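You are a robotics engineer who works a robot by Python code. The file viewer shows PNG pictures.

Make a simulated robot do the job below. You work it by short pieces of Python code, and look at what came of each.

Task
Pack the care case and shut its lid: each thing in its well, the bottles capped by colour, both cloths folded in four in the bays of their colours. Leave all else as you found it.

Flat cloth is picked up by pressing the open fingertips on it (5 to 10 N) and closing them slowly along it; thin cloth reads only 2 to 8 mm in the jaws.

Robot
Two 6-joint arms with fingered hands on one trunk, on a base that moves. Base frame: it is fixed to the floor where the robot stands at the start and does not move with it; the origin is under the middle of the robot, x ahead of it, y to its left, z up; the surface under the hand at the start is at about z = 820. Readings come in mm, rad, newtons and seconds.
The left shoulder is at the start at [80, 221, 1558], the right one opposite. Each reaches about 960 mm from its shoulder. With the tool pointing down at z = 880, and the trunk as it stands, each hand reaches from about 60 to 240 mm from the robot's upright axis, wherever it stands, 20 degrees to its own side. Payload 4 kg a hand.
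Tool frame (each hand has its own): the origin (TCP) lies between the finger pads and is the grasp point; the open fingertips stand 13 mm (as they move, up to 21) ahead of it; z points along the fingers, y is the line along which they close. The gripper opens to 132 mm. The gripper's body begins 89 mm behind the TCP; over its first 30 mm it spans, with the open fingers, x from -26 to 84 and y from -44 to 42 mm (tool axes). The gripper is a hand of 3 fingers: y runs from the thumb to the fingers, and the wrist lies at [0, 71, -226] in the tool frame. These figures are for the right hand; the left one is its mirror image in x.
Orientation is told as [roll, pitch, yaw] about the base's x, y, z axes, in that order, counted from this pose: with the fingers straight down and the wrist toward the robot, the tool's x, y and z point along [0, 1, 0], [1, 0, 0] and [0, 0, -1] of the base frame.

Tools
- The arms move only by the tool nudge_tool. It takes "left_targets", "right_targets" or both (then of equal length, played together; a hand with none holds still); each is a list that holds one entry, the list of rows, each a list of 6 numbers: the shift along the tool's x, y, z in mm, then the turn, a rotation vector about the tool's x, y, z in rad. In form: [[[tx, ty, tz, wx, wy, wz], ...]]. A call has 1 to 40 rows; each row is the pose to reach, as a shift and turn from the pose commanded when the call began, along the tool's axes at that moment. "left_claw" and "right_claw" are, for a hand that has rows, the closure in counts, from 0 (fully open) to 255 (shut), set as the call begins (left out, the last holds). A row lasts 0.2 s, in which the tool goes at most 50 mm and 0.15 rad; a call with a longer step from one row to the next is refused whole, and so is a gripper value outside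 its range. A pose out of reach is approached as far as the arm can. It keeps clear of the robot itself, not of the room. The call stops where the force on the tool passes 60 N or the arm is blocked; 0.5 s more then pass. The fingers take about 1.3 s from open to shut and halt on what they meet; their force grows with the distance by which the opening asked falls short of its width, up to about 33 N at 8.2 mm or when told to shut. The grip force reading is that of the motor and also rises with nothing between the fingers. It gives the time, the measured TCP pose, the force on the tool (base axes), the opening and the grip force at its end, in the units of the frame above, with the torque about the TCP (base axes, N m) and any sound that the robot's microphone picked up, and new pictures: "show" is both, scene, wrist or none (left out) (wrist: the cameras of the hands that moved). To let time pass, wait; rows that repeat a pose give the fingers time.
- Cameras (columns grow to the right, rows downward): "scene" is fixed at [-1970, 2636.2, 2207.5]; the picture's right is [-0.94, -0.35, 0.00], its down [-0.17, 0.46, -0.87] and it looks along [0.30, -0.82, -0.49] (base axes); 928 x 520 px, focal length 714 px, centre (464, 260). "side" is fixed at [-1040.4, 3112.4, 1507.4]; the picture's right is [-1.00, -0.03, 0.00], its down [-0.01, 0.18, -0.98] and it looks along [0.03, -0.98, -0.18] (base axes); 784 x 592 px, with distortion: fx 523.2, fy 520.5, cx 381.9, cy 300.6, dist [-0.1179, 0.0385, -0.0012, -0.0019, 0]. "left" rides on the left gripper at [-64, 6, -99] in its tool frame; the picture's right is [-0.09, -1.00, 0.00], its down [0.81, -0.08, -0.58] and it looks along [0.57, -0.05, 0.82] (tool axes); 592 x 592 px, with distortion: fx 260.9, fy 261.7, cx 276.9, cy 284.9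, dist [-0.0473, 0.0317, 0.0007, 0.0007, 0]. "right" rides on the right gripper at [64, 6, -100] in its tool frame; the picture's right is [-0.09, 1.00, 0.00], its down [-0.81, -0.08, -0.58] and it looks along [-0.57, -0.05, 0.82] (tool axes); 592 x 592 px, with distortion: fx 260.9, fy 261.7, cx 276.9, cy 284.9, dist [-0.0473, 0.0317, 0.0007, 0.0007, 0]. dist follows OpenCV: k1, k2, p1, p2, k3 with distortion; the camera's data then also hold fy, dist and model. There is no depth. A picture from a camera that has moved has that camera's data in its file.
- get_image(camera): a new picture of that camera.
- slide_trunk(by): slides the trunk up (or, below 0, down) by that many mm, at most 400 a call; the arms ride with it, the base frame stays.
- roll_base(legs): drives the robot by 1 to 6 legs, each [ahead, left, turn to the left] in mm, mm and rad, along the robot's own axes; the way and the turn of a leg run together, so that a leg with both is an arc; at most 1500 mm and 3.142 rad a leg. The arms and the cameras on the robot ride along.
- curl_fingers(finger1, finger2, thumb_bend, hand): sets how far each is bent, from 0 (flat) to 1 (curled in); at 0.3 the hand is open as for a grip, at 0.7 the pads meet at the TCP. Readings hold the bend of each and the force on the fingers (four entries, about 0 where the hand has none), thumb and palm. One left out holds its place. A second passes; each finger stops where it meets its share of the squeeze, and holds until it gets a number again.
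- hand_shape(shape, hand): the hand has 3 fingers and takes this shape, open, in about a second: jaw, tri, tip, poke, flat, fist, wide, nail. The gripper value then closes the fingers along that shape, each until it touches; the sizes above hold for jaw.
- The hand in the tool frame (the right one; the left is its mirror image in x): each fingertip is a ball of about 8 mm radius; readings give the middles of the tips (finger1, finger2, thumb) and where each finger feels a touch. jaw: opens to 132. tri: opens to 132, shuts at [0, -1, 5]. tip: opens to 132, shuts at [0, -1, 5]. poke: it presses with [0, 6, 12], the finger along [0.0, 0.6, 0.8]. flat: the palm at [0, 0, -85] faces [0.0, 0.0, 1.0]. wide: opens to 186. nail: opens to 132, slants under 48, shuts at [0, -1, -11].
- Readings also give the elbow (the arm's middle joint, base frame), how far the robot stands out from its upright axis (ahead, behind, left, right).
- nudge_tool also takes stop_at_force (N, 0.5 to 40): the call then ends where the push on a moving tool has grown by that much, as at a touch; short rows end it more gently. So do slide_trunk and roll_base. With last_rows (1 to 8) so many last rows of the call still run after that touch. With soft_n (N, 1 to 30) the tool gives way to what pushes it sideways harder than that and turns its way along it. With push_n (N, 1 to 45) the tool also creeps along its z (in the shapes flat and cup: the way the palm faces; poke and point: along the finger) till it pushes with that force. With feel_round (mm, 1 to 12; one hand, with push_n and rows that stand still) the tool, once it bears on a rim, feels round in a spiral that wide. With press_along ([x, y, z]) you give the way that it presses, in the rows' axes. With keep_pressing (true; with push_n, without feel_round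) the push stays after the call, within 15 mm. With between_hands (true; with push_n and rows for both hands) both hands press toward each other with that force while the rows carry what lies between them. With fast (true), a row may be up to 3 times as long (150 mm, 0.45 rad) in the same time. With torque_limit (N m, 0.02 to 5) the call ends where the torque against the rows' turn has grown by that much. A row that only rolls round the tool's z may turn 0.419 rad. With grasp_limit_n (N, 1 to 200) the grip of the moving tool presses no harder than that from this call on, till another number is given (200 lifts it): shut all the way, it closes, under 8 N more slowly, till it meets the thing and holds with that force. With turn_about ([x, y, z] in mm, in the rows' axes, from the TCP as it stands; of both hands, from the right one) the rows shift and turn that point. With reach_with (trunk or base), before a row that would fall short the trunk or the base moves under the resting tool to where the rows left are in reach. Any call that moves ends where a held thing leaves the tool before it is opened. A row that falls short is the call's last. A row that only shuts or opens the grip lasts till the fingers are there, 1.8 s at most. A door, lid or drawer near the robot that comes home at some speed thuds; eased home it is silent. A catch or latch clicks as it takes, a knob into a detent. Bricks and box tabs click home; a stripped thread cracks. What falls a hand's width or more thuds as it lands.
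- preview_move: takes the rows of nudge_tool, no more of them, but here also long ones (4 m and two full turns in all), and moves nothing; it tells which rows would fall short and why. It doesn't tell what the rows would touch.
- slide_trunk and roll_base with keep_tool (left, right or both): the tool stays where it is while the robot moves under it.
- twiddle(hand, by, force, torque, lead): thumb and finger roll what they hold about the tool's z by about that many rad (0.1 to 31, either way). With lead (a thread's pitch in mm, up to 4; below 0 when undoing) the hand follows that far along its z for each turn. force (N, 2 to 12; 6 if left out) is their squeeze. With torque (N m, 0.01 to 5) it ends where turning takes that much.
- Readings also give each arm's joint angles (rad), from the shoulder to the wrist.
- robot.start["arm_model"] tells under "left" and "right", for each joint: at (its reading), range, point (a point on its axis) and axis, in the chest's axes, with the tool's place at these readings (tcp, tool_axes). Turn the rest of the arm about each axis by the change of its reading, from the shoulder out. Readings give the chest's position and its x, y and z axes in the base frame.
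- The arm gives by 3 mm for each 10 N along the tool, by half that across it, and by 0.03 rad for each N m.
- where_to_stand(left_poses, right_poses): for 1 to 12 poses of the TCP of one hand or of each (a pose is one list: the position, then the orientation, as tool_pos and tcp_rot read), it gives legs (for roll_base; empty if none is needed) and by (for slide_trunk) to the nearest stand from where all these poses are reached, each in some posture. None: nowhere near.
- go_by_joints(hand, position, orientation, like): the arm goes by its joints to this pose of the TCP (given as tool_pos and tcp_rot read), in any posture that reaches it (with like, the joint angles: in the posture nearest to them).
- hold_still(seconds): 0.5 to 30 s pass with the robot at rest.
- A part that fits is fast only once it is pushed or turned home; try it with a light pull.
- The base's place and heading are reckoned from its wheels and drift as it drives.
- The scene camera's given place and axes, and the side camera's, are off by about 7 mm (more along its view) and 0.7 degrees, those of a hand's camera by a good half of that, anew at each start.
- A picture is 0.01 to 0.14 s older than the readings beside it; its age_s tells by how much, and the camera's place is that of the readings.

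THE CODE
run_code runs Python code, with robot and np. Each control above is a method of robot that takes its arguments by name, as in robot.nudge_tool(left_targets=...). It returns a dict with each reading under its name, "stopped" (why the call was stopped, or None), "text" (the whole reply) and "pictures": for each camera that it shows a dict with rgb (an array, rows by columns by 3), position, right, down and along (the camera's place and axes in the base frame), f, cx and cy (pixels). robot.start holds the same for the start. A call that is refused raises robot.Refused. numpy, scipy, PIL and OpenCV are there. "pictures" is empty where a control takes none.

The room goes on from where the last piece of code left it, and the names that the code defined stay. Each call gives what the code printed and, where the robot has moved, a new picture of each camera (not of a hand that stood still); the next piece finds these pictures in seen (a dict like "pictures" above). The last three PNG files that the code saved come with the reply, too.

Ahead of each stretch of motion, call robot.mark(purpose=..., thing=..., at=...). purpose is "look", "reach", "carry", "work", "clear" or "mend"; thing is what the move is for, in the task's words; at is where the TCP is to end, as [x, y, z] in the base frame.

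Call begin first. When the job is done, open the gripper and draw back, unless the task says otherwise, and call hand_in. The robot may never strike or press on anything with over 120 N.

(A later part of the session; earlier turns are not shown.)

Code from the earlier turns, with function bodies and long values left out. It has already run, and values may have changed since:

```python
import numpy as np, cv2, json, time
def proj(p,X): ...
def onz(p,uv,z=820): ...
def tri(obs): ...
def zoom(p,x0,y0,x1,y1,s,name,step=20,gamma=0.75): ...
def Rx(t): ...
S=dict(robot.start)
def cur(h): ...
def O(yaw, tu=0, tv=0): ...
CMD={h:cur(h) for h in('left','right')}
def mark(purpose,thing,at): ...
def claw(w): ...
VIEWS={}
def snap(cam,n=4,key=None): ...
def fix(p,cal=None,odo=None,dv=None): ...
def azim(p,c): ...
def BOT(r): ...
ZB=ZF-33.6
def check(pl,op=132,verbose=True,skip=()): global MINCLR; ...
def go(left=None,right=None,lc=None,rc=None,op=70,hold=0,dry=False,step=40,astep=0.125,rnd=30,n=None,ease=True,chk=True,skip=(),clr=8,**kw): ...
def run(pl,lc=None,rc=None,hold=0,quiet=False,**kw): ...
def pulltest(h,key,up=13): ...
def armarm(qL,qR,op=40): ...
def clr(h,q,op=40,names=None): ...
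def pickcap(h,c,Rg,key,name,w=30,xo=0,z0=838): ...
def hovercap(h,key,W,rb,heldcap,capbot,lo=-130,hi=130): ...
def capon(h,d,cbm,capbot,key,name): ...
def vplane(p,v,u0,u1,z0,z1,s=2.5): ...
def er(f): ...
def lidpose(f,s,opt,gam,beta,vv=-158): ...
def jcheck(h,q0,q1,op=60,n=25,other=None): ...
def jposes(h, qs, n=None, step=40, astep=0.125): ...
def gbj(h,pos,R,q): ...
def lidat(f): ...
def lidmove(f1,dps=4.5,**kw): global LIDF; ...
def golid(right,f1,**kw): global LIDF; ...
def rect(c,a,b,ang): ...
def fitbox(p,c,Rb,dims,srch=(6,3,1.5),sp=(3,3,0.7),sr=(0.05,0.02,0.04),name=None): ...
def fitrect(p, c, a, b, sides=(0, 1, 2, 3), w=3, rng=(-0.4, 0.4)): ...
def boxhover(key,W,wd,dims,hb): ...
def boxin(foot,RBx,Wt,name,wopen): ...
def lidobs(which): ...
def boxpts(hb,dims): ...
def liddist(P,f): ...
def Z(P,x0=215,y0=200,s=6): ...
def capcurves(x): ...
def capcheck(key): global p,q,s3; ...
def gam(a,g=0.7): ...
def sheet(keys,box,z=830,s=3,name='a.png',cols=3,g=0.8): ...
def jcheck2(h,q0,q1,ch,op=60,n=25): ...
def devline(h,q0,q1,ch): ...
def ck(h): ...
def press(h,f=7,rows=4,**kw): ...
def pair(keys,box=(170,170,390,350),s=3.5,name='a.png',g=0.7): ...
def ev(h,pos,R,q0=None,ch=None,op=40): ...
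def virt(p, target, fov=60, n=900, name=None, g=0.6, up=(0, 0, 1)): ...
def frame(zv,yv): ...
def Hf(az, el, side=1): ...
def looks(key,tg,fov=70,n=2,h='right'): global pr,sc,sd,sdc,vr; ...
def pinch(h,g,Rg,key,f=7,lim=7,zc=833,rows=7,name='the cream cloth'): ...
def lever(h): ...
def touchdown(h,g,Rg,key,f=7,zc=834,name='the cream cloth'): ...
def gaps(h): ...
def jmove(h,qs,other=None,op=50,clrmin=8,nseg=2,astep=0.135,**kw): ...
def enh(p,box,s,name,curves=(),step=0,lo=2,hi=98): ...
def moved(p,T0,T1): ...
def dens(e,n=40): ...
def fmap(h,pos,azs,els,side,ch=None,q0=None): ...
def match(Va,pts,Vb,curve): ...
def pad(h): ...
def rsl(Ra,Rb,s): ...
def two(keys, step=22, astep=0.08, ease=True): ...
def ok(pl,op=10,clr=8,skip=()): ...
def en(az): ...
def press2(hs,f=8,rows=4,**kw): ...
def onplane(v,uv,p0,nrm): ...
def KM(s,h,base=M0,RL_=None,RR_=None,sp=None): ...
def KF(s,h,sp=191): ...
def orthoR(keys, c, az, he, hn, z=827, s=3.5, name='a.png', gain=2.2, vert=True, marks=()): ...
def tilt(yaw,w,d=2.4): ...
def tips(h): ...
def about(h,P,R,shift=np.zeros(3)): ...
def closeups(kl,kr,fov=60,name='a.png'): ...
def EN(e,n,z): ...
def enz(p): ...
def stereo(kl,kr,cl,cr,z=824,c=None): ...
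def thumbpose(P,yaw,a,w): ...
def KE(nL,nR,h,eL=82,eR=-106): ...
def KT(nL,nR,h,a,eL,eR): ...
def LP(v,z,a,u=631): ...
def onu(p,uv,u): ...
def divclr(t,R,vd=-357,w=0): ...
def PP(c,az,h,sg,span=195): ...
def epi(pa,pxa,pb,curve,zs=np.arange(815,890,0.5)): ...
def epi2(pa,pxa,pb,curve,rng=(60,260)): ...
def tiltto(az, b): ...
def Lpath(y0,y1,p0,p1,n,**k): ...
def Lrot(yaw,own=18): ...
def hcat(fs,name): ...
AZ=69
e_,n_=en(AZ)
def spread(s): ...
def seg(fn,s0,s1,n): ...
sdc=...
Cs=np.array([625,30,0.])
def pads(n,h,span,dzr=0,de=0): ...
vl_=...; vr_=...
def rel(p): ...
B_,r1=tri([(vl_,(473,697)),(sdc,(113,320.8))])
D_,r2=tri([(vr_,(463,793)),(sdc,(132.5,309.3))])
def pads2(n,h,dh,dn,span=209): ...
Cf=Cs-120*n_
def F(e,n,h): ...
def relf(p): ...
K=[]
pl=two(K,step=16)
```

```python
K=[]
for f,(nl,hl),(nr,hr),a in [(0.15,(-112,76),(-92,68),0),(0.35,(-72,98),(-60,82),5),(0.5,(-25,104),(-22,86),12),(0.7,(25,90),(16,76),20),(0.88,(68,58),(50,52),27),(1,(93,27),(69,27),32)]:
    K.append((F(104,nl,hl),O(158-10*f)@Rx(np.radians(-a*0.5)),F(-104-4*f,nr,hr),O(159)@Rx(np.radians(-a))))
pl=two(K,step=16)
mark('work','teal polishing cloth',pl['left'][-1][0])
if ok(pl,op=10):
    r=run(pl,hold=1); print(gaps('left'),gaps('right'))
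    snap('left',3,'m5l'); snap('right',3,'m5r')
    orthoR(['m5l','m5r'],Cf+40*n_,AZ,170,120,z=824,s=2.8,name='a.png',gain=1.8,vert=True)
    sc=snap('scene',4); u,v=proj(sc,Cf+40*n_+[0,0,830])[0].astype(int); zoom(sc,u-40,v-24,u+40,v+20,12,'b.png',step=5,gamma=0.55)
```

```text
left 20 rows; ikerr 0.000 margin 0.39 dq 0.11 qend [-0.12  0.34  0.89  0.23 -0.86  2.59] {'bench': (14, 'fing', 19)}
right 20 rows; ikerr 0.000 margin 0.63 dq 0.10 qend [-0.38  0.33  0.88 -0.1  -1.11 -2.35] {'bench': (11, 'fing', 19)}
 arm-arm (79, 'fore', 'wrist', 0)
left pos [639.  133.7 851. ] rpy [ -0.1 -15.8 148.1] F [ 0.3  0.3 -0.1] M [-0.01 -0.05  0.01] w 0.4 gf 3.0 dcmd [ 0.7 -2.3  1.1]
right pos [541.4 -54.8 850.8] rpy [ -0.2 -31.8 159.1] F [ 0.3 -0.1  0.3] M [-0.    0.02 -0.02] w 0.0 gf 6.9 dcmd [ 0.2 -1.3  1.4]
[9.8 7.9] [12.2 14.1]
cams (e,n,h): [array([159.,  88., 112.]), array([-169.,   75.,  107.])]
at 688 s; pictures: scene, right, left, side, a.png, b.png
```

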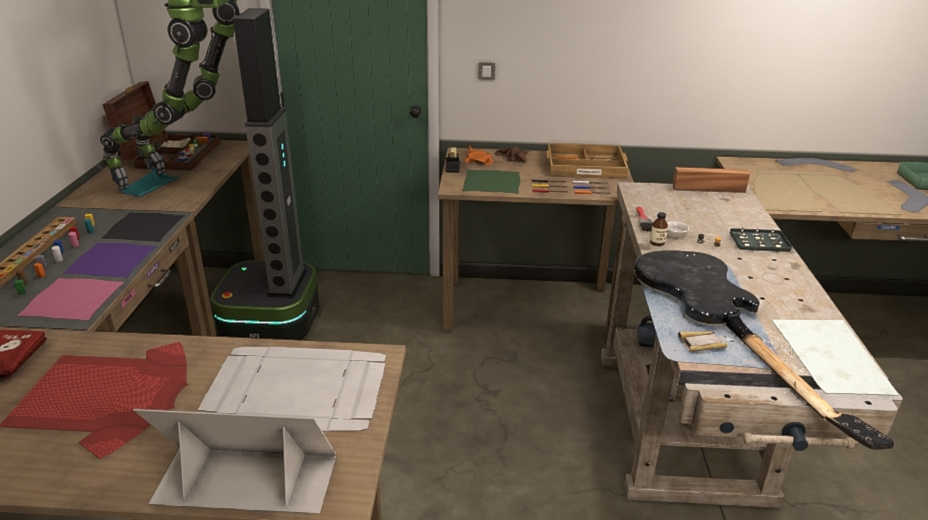

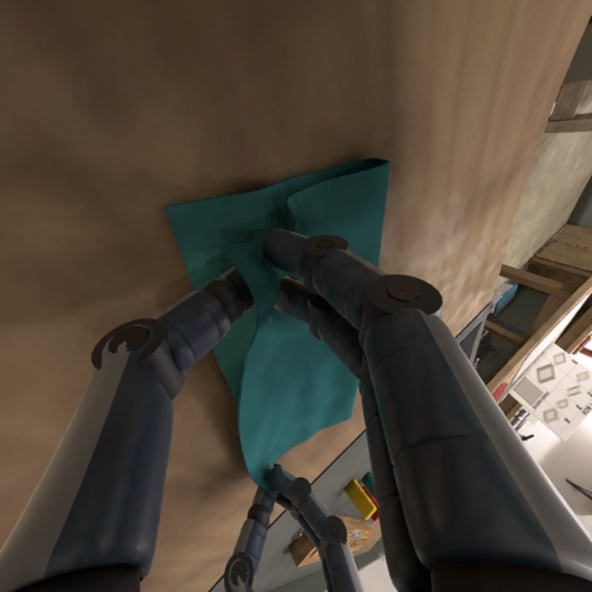

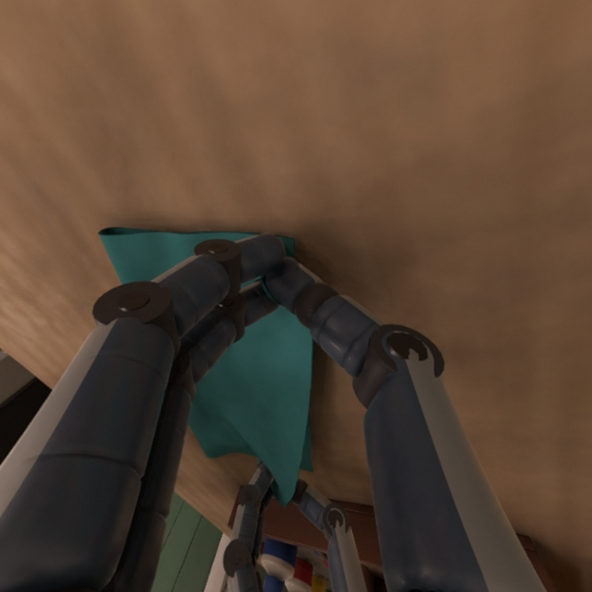

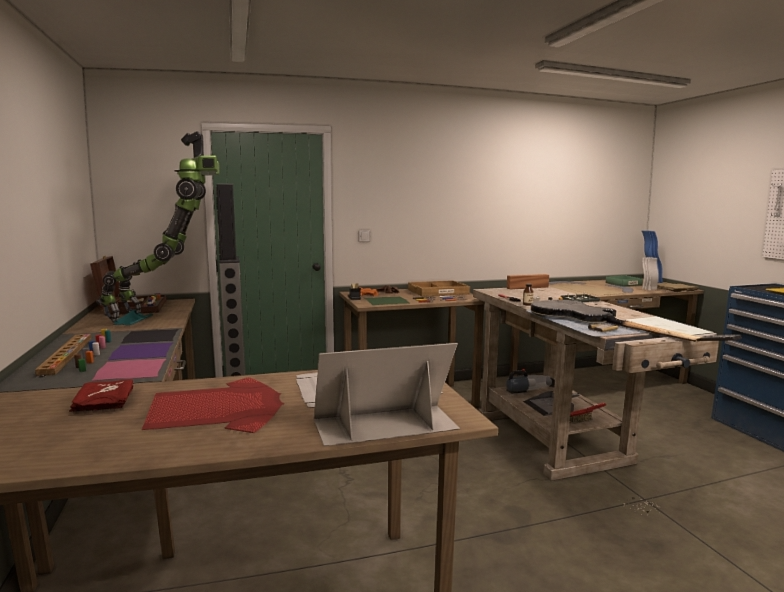

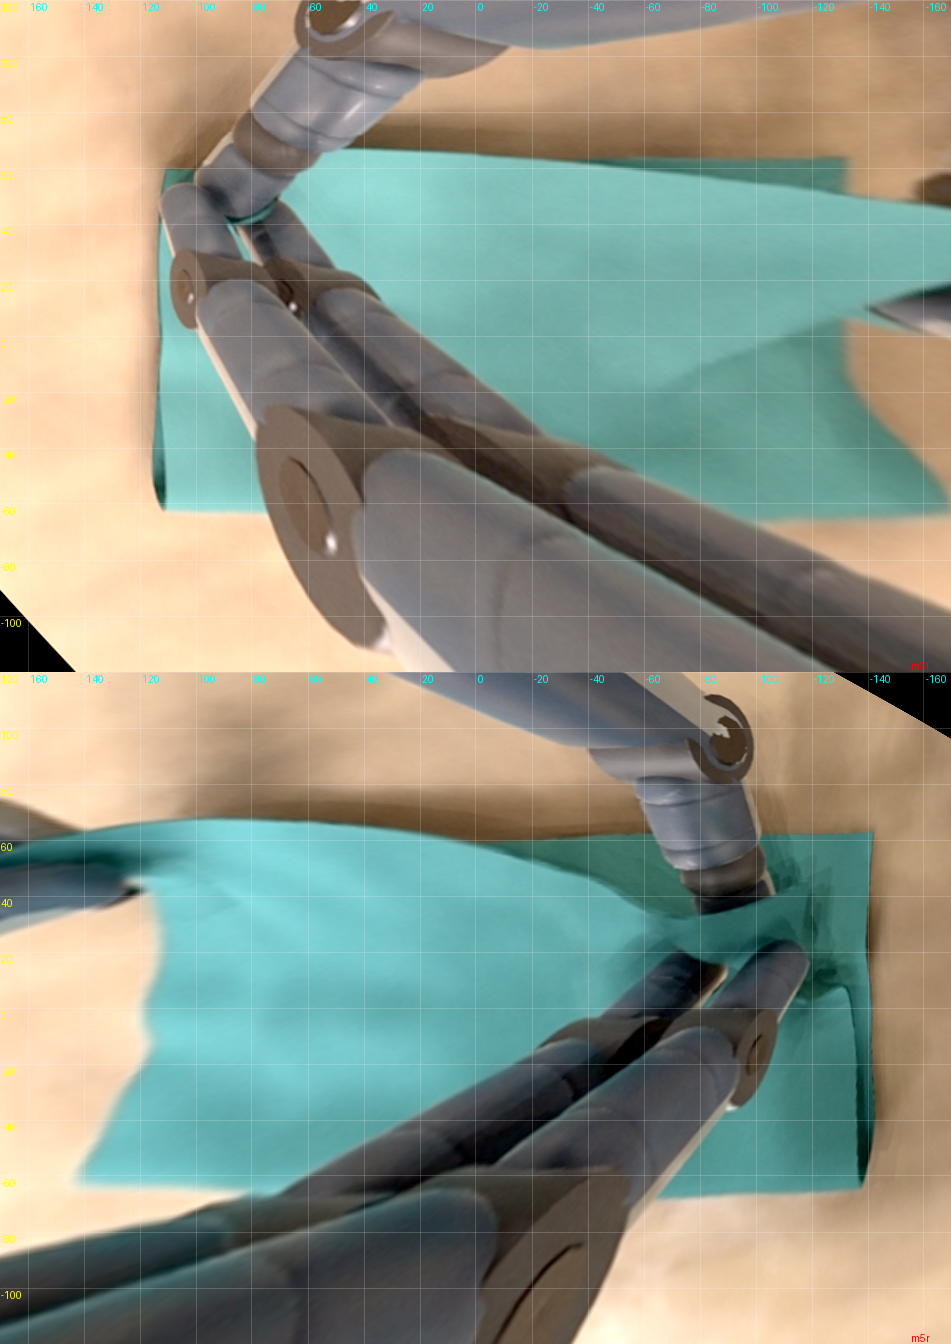

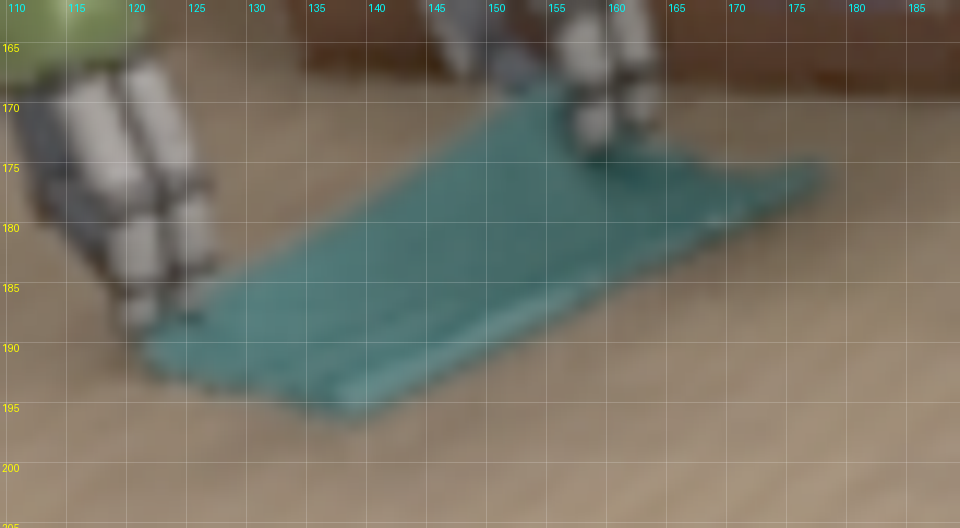

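```python
mark('clear','teal polishing cloth',F(104,125,110))
tl,Rl=CMD['left']; tr_,Rr=CMD['right']
def off(t,n,h,e=0): return t+n*n_+e*e_+[0,0,h]
L=[(off(tl,0,1),Rl),(off(tl,1,2),Rl),(off(tl,4,3),Rl),(off(tl,12,7),Rl),(off(tl,22,18),Rl),(off(tl,28,40),Rl),(off(tl,28,65),Rl),(off(tl,24,80),Rl)]
Rr_=[(off(tr_,0,3),Rr),(off(tr_,2,5),Rr),(off(tr_,8,6),Rr),(off(tr_,20,8),Rr),(off(tr_,34,16),Rr),(off(tr_,44,36),Rr),(off(tr_,48,62),Rr),(off(tr_,46,80),Rr)]
pl={'left':L,'right':Rr_}
if ok(pl,op=24,clr=4):
    r=run(pl,lc=claw(24),rc=claw(24),hold=1)
    snap('left',3,'m6l'); snap('right',3,'m6r')
    orthoR(['m6l','m6r'],Cf+40*n_,AZ,170,110,z=825,s=2.8,name='a.png',gain=1.8,vert=True)
    sc=snap('scene',4); u,v=proj(sc,Cf+40*n_+[0,0,830])[0].astype(int); zoom(sc,u-40,v-24,u+40,v+20,12,'b.png',step=5,gamma=0.55)
```

```text
left 8 rows; ikerr 0.000 margin 0.34 dq 0.12 qend [-0.13  0.31  1.17  0.19 -1.1   2.66] {'bench': (13, 'fing', 0)}
right 8 rows; ikerr 0.000 margin 0.56 dq 0.12 qend [-0.32  0.33  1.11 -0.09 -1.34 -2.44] {'bench': (10, 'fing', 0)}
left pos [663.4 124.3 928.8] rpy [ -0.1 -15.8 148.1] F [0.5 0.5 0.2] M [ 0.   -0.03  0.  ] w 23.5 gf 0.2 dcmd [ 2.7 -3.1 -1.1]
right pos [585.2 -70.5 929. ] rpy [  0. -32. 159.] F [ 0.3  0.1 -0.5] M [-0.03  0.01  0.02] w 24.3 gf 0.0 dcmd [ 1.1 -0.5 -0.4]
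cams (e,n,h): [array([159., 113., 189.]), array([-168.,  120.,  184.])]
at 691 s; pictures: scene, right, left, side, a.png, b.png
```

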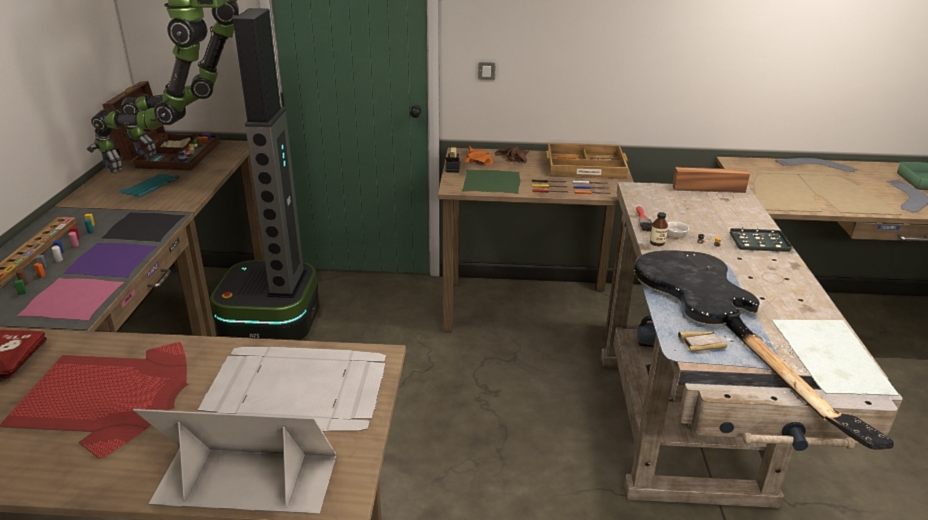

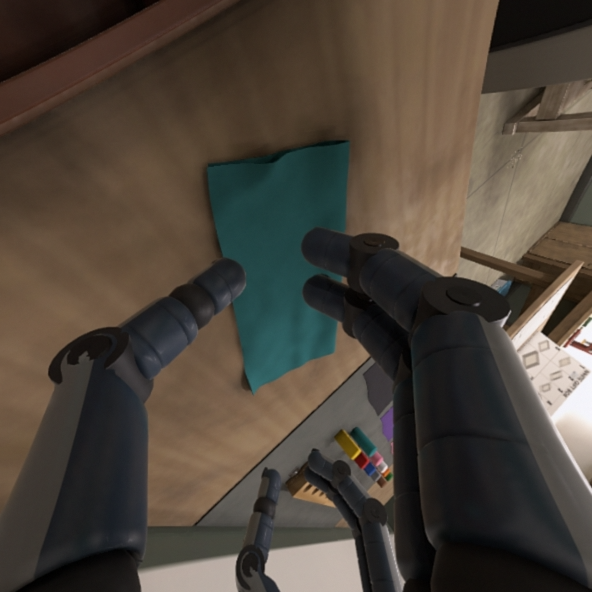

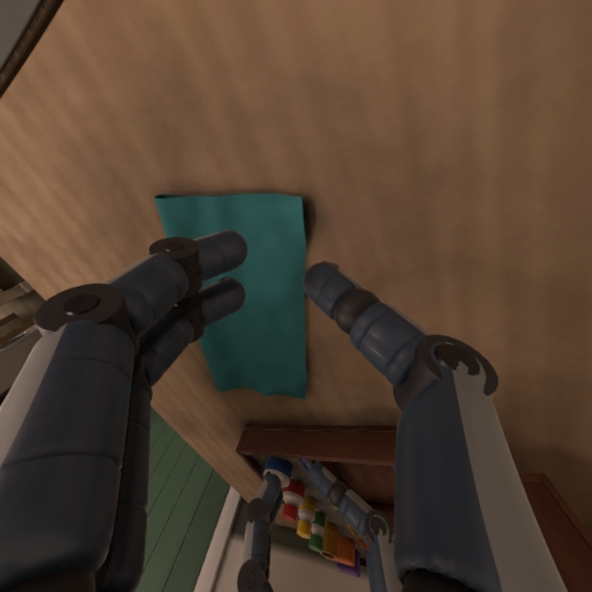

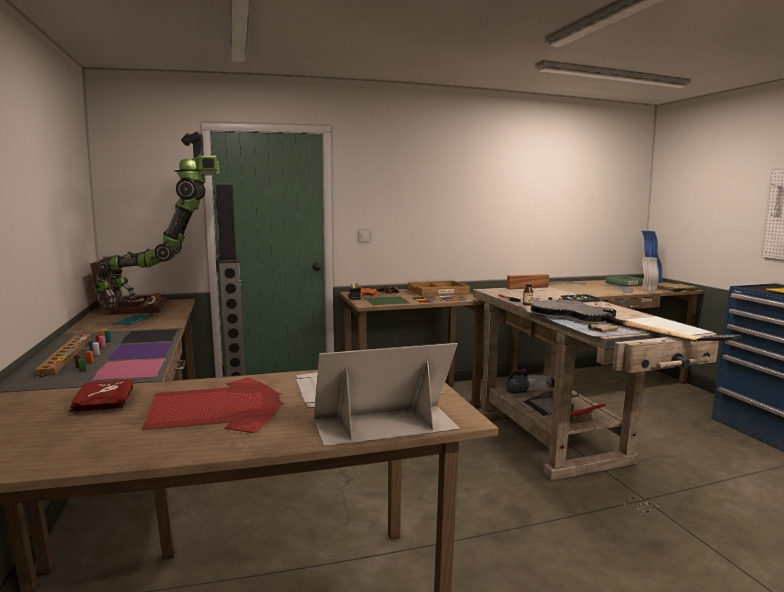

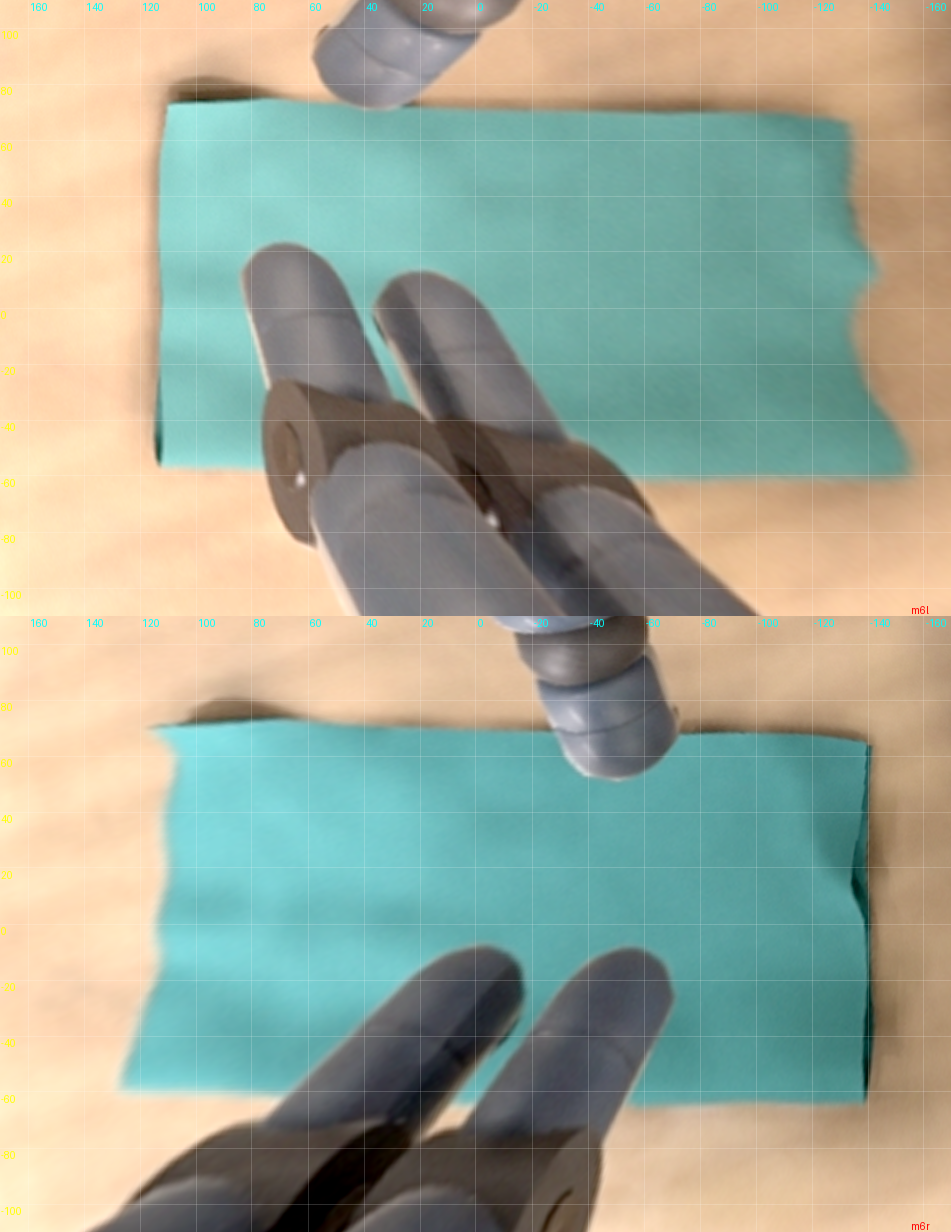

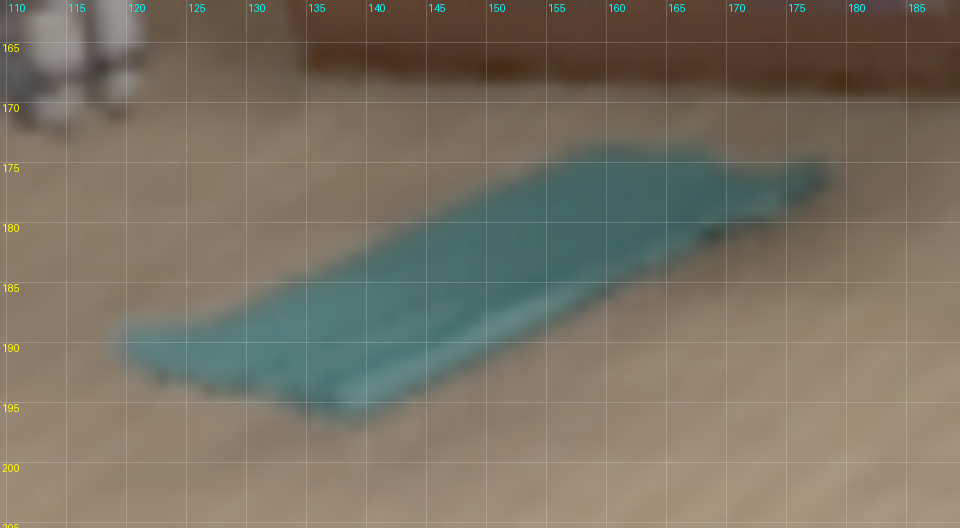

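```python
Pm=F(-15,42,0); print(Pm)
Rp=O(69.5)@Rx(np.radians(-2.5))
mark('reach','teal polishing cloth',[Pm[0],Pm[1],880])
r=go(left=[(np.r_[Pm[:2]+[45,25],935.],O(110)),(np.r_[Pm[:2],882.],Rp)],right=[(np.array([480,-130,1010.]),O(152)),(np.array([345,-285,1065.]),O(140))],lc=claw(49),rc=claw(110),op=70,step=40,rnd=60,clr=5)
snap('left',3,'n1l')
orthoR(['n1l'],Pm,AZ,160,110,z=825,s=3,name='a.png',gain=1.8,marks=list(tips('left')))
print([relf(p) for p in tips('left')])
```

```text
[546.81  43.95 818.14]
left 14 rows; ikerr 0.000 margin 0.41 dq 0.11 qend [-0.23  0.12  1.27  0.65 -1.5   1.36] {}
right 14 rows; ikerr 0.000 margin 0.11 dq 0.20 qend [-0.06 -0.73  2.46 -0.49 -1.22 -2.33] {}
left pos [548.4  41.9 882. ] rpy [-0.2 -2.5 69.6] F [-0.1 -0.5  0.1] M [-0.02  0.02  0.01] w 48.7 gf 0.0 dcmd [ 1.6 -2.   0. ]
right pos [ 344.3 -284.8 1064.7] rpy [ -0.3   0.1 140.1] F [-0.4  0.1 -0.8] M [ 0.02 -0.01  0.  ] w 112.2 gf 0.1 dcmd [-0.7  0.2 -0.3]
cams (e,n,h): [array([ -2.,  64., 145.])]
[array([17.3, 56.6, 59. ]), array([16.8, 32.2, 59.7]), array([-49.8,  44.2,  58.8])]
at 694 s; pictures: scene, right, left, side, a.png
```

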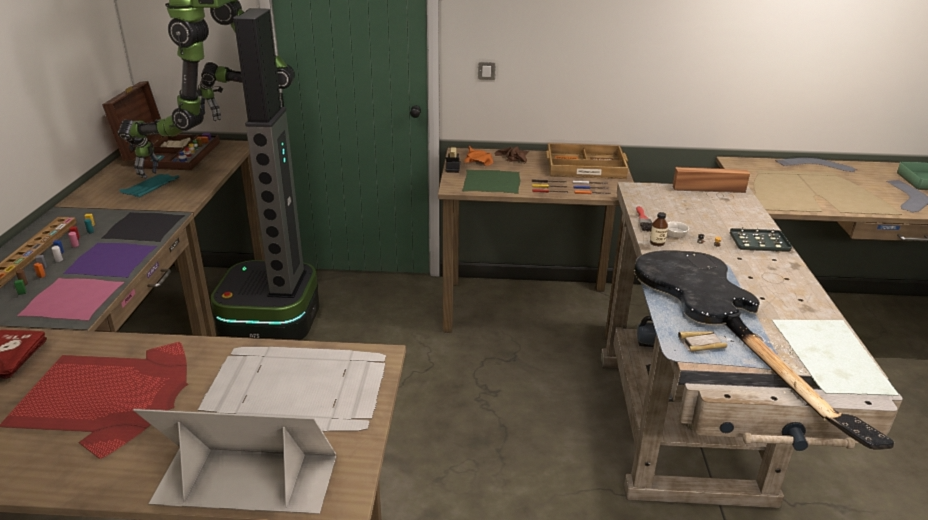

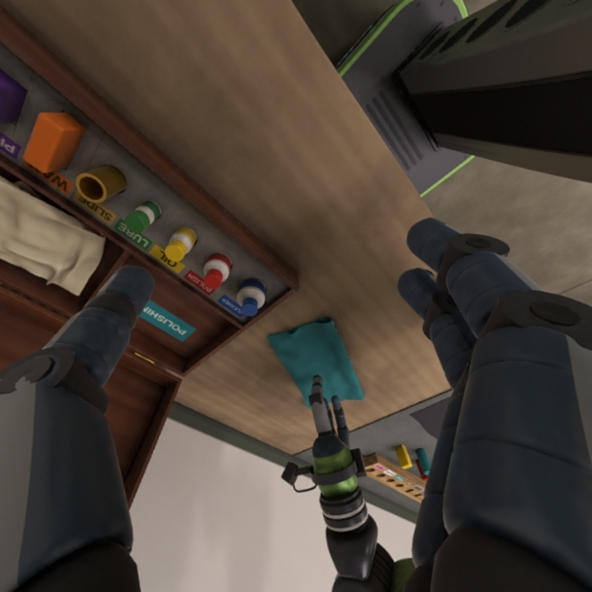

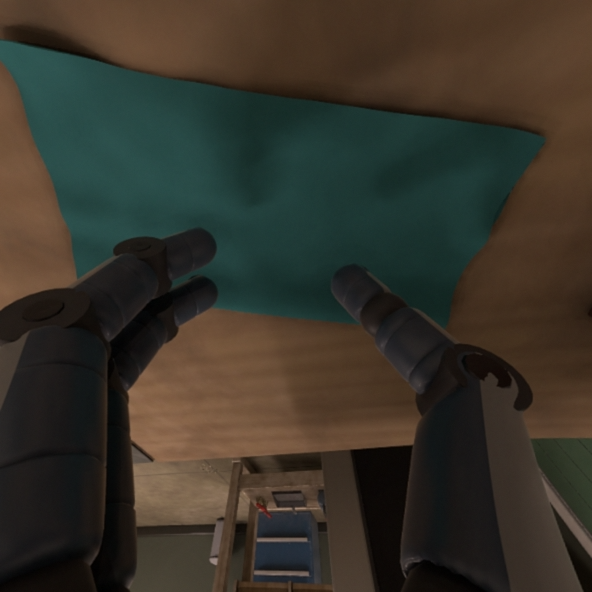

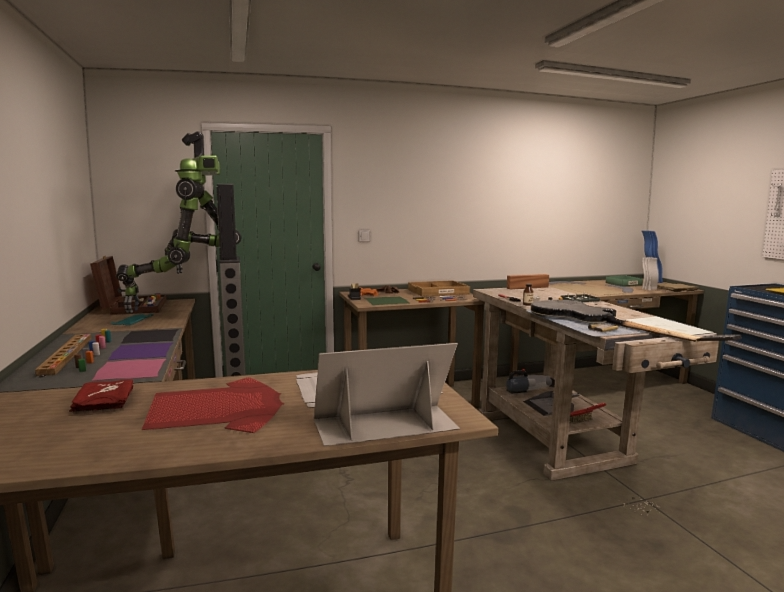

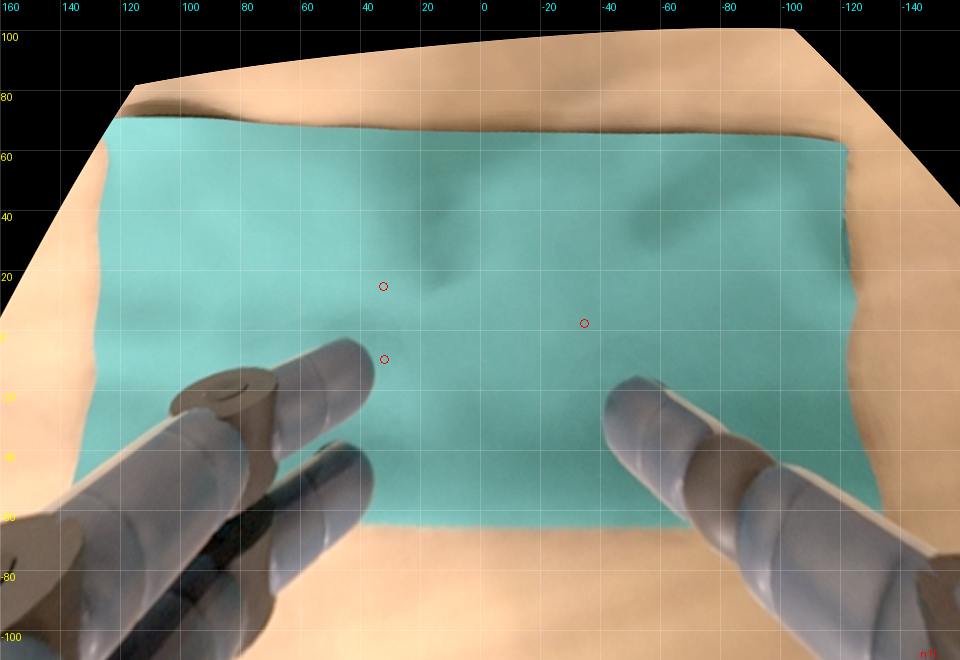

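```python
t,R=CMD['left']; g=np.r_[t[:2]+1.0*e_[:2]-1.0*n_[:2],838]
mark('reach','teal polishing cloth',g)
r=run({'left':[(np.r_[g[:2],z],R) for z in(874,862,851,845,842)]},quiet=True)
r=press2(['left'],8,5); print('lever',lever('left'),S['left_finger forces'])
r=press2(['left'],8,10,lc=255,grasp_limit_n=7); print(gaps('left'),S['left_fingertips'])
snap('left',3,'n2l'); snap('right',3,'n2r')
orthoR(['n2l'],Pm,AZ,160,110,z=825,s=3,name='a.png',gain=1.8)
virt(fix(VIEWS['n2r']),Pm+[0,0,20],34,900,'b.png')
```

```text
left pos [547.6  42.1 836.4] rpy [-0.2 -2.  69.7] F [-0.2  0.2  8.8] M [-0.29  0.14 -0.03] w 48.7 gf 0.0 dcmd [ 1.4 -3.2 -5.6]
lever (3.3, -37.2, 8.8) [0.1, 0.0, 0.0, 0.0, 0.0, 0.0]
left pos [547.3  42.4 836.6] rpy [-0.1 -2.5 69.8] F [ 0.2 -1.2  7. ] M [-0.07  0.08 -0.05] w 2.8 gf 6.9 dcmd [-0.3  0.3  0.2]
[17.6 17. ] [[-11.9, 4.2, 4.9], [11.8, 3.6, 4.7], [-0.1, -13.4, 3.2]]
cams (e,n,h): [array([-2., 64., 99.])]
at 699 s; pictures: scene, left, side, a.png, b.png
```

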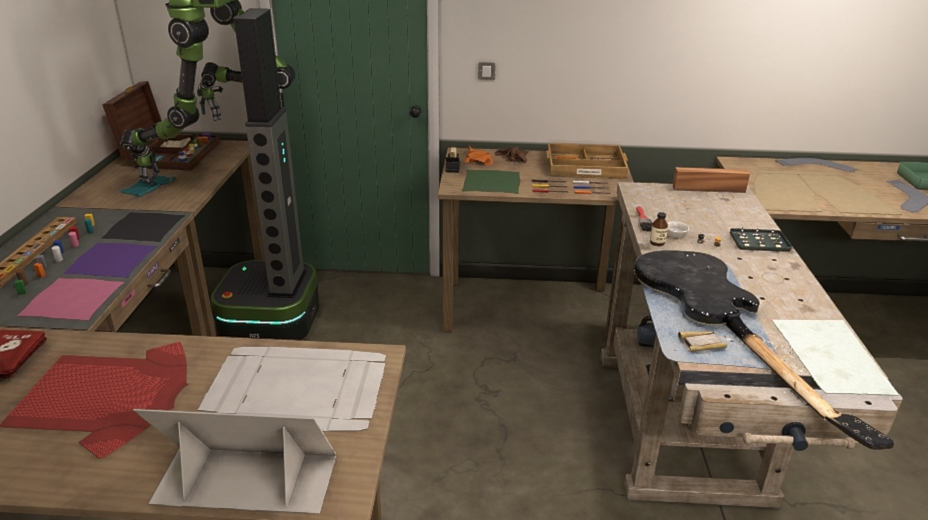

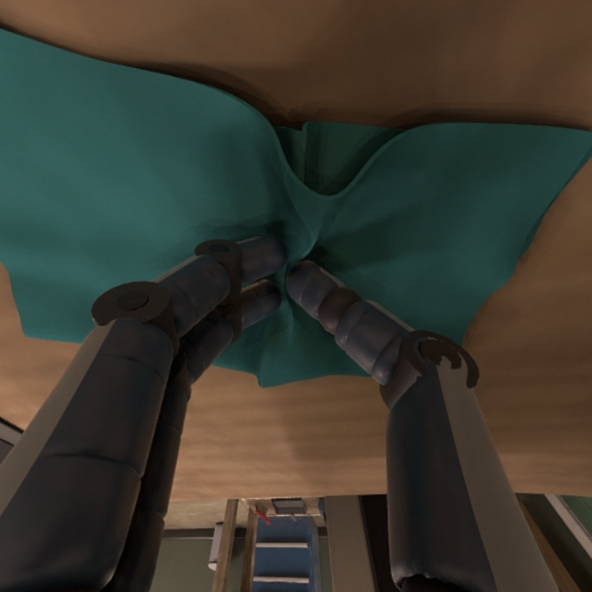

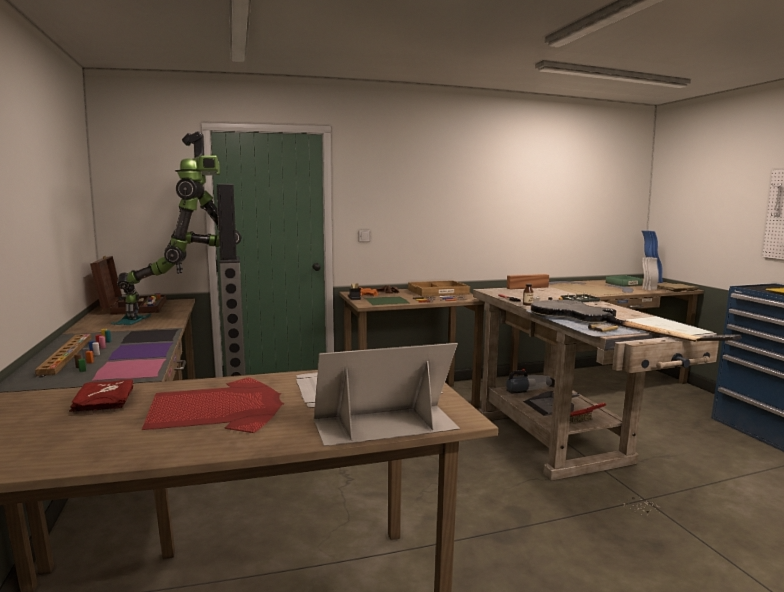

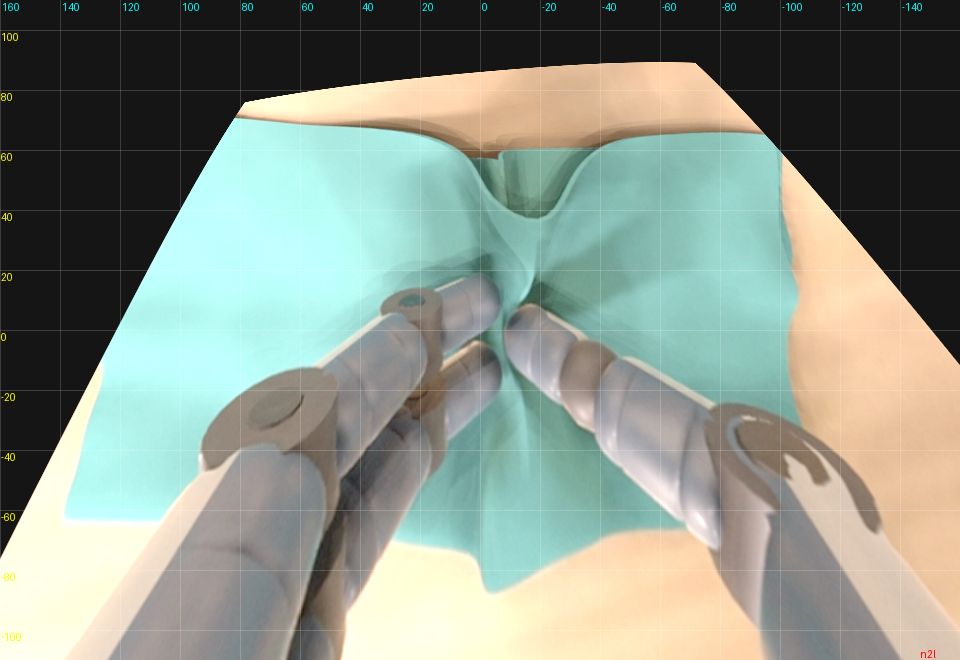

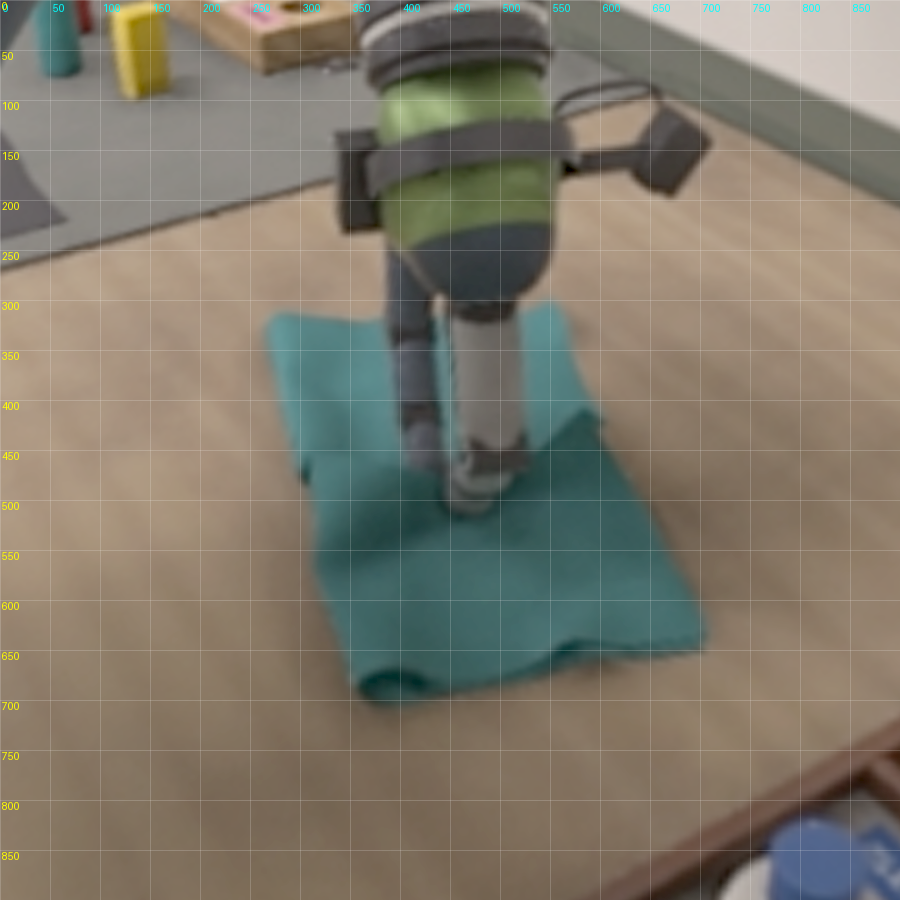

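```python
t,R=CMD['left']; Rq=O(69.5)@Rx(np.radians(-1.2))
mark('mend','teal polishing cloth',t+10*e_+[0,0,24])
W=[(t+[0,0,3.5],R),(t+[0,0,7],R),(t+[0,0,13]+3*e_,R),(t+[0,0,20]+8*e_,Rq),(t+[0,0,24]+10*e_,Rq)]
r=run({'left':W[:1]},quiet=True)
r=run({'left':W[1:]},lc=claw(46))
snap('left',3,'n3l'); snap('right',3,'n3r')
orthoR(['n3l'],Pm,AZ,160,110,z=825,s=3,name='a.png',gain=1.8,marks=list(tips('left')))
virt(fix(VIEWS['n3r']),Pm+[0,0,20],34,900,'b.png')
```

```text
left pos [551.2  51.9 856.8] rpy [-0.1 -1.5 69.2] F [ 1.1 -0.2  0.4] M [ 0.02  0.02 -0.02] w 44.9 gf 0.1 dcmd [ 0.3  0.2 -3.8]
cams (e,n,h): [array([ 10.,  64., 119.])]
at 701 s; pictures: scene, left, side, a.png, b.png
```

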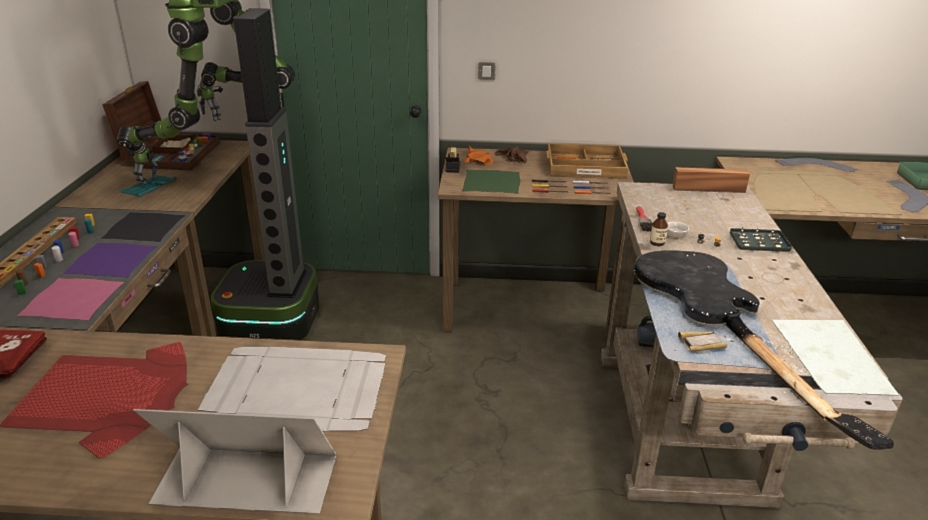

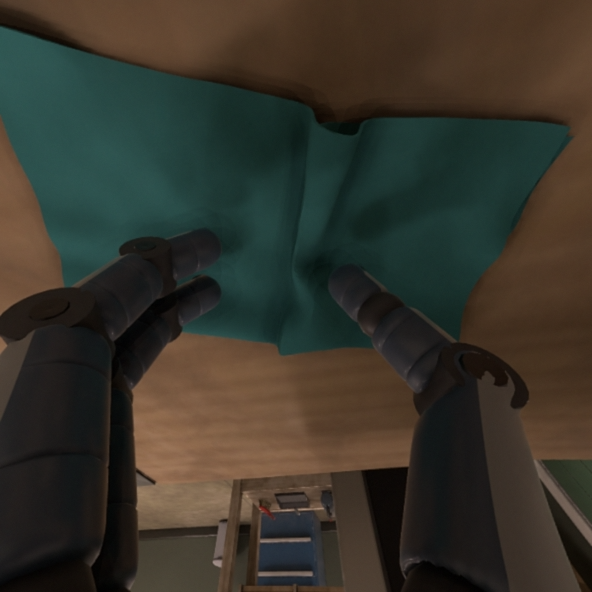

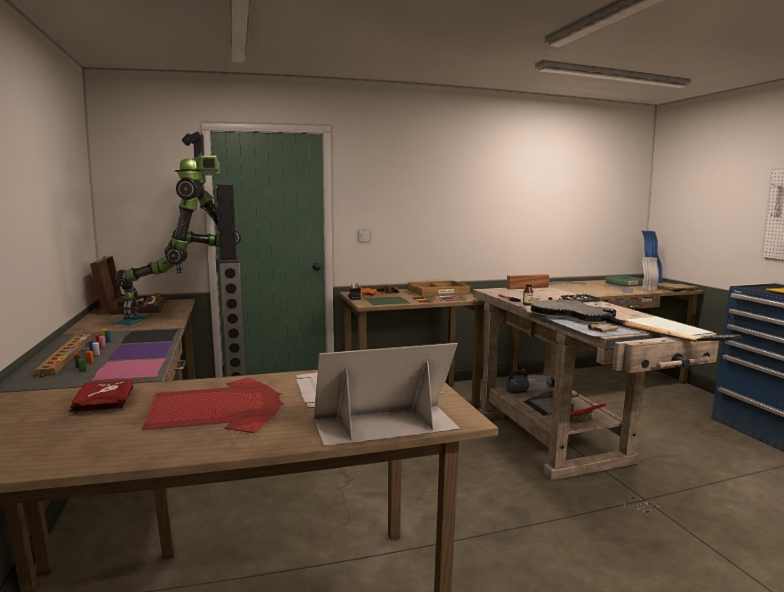

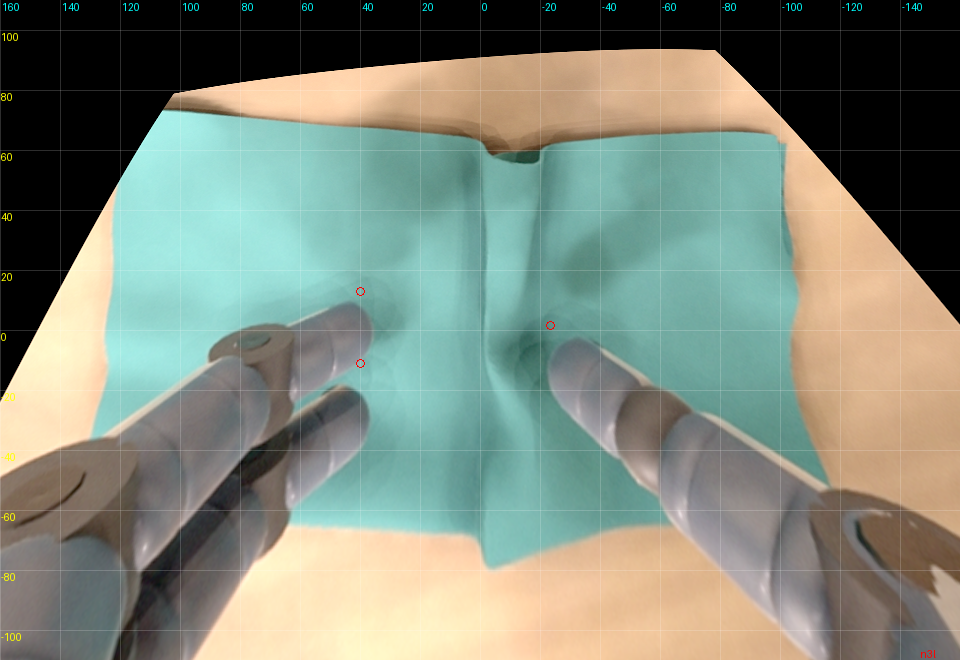

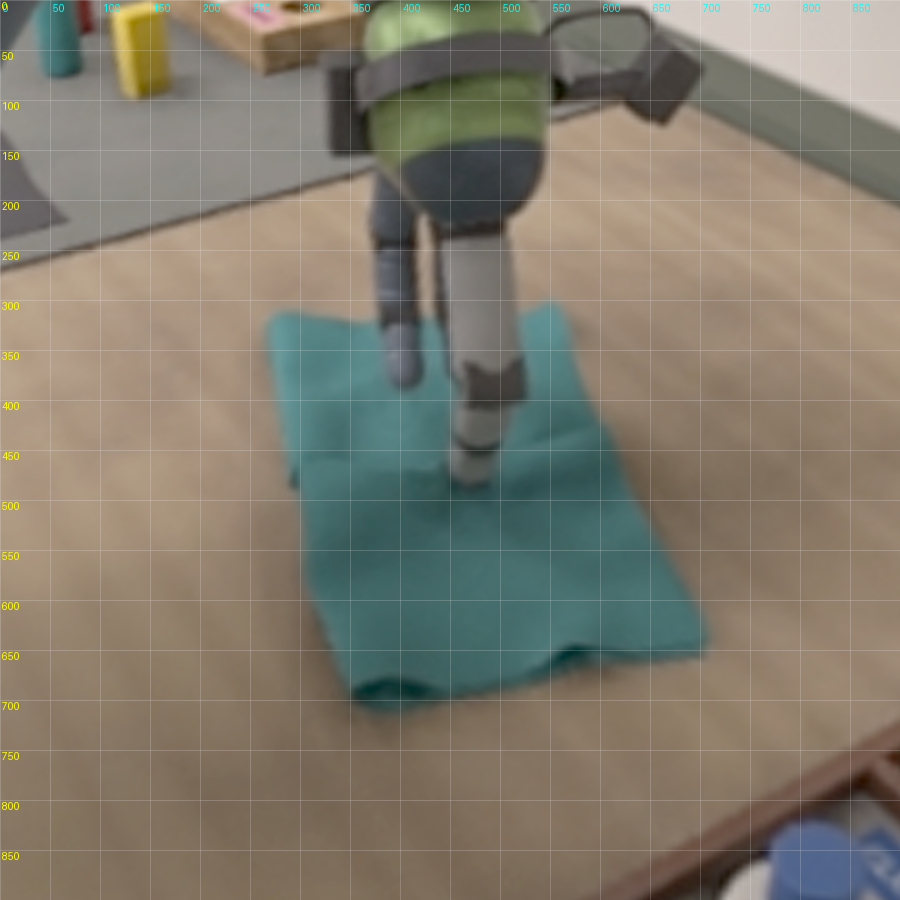

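```python
g=Pm+8.5*e_+0.5*n_; g[2]=838
Rq=O(69.5)@Rx(np.radians(-0.8))
mark('reach','teal polishing cloth',g)
r=run({'left':[(np.r_[g[:2],z],Rq) for z in(856,850,845,841.5)]},lc=claw(39),quiet=True)
r=press2(['left'],8,5); print('lever',lever('left'),S['left_finger forces'],[ (relf(p)-relf(Pm)).round() for p in tips('left')])
snap('left',2,'n4l'); orthoR(['n4l'],Pm,AZ,160,110,z=825,s=3,name='a.png',gain=1.8,marks=list(tips('left')))
```

```text
left pos [550.3  52.  836.1] rpy [-0.2 -0.7 69. ] F [-1.5 -0.1  9.6] M [-0.21  0.09  0.01] w 38.7 gf 0.1 dcmd [ 0.   0.3 -5.4]
lever (-1.1, -23.4, 9.6) [0.1, 0.0, 0.0, 0.1, 0.0, 0.1] [array([36., 12., 14.]), array([ 36., -12.,  14.]), array([-19.,   0.,  14.])]
cams (e,n,h): [array([10., 63., 98.])]
at 703 s; pictures: scene, left, side, a.png
```

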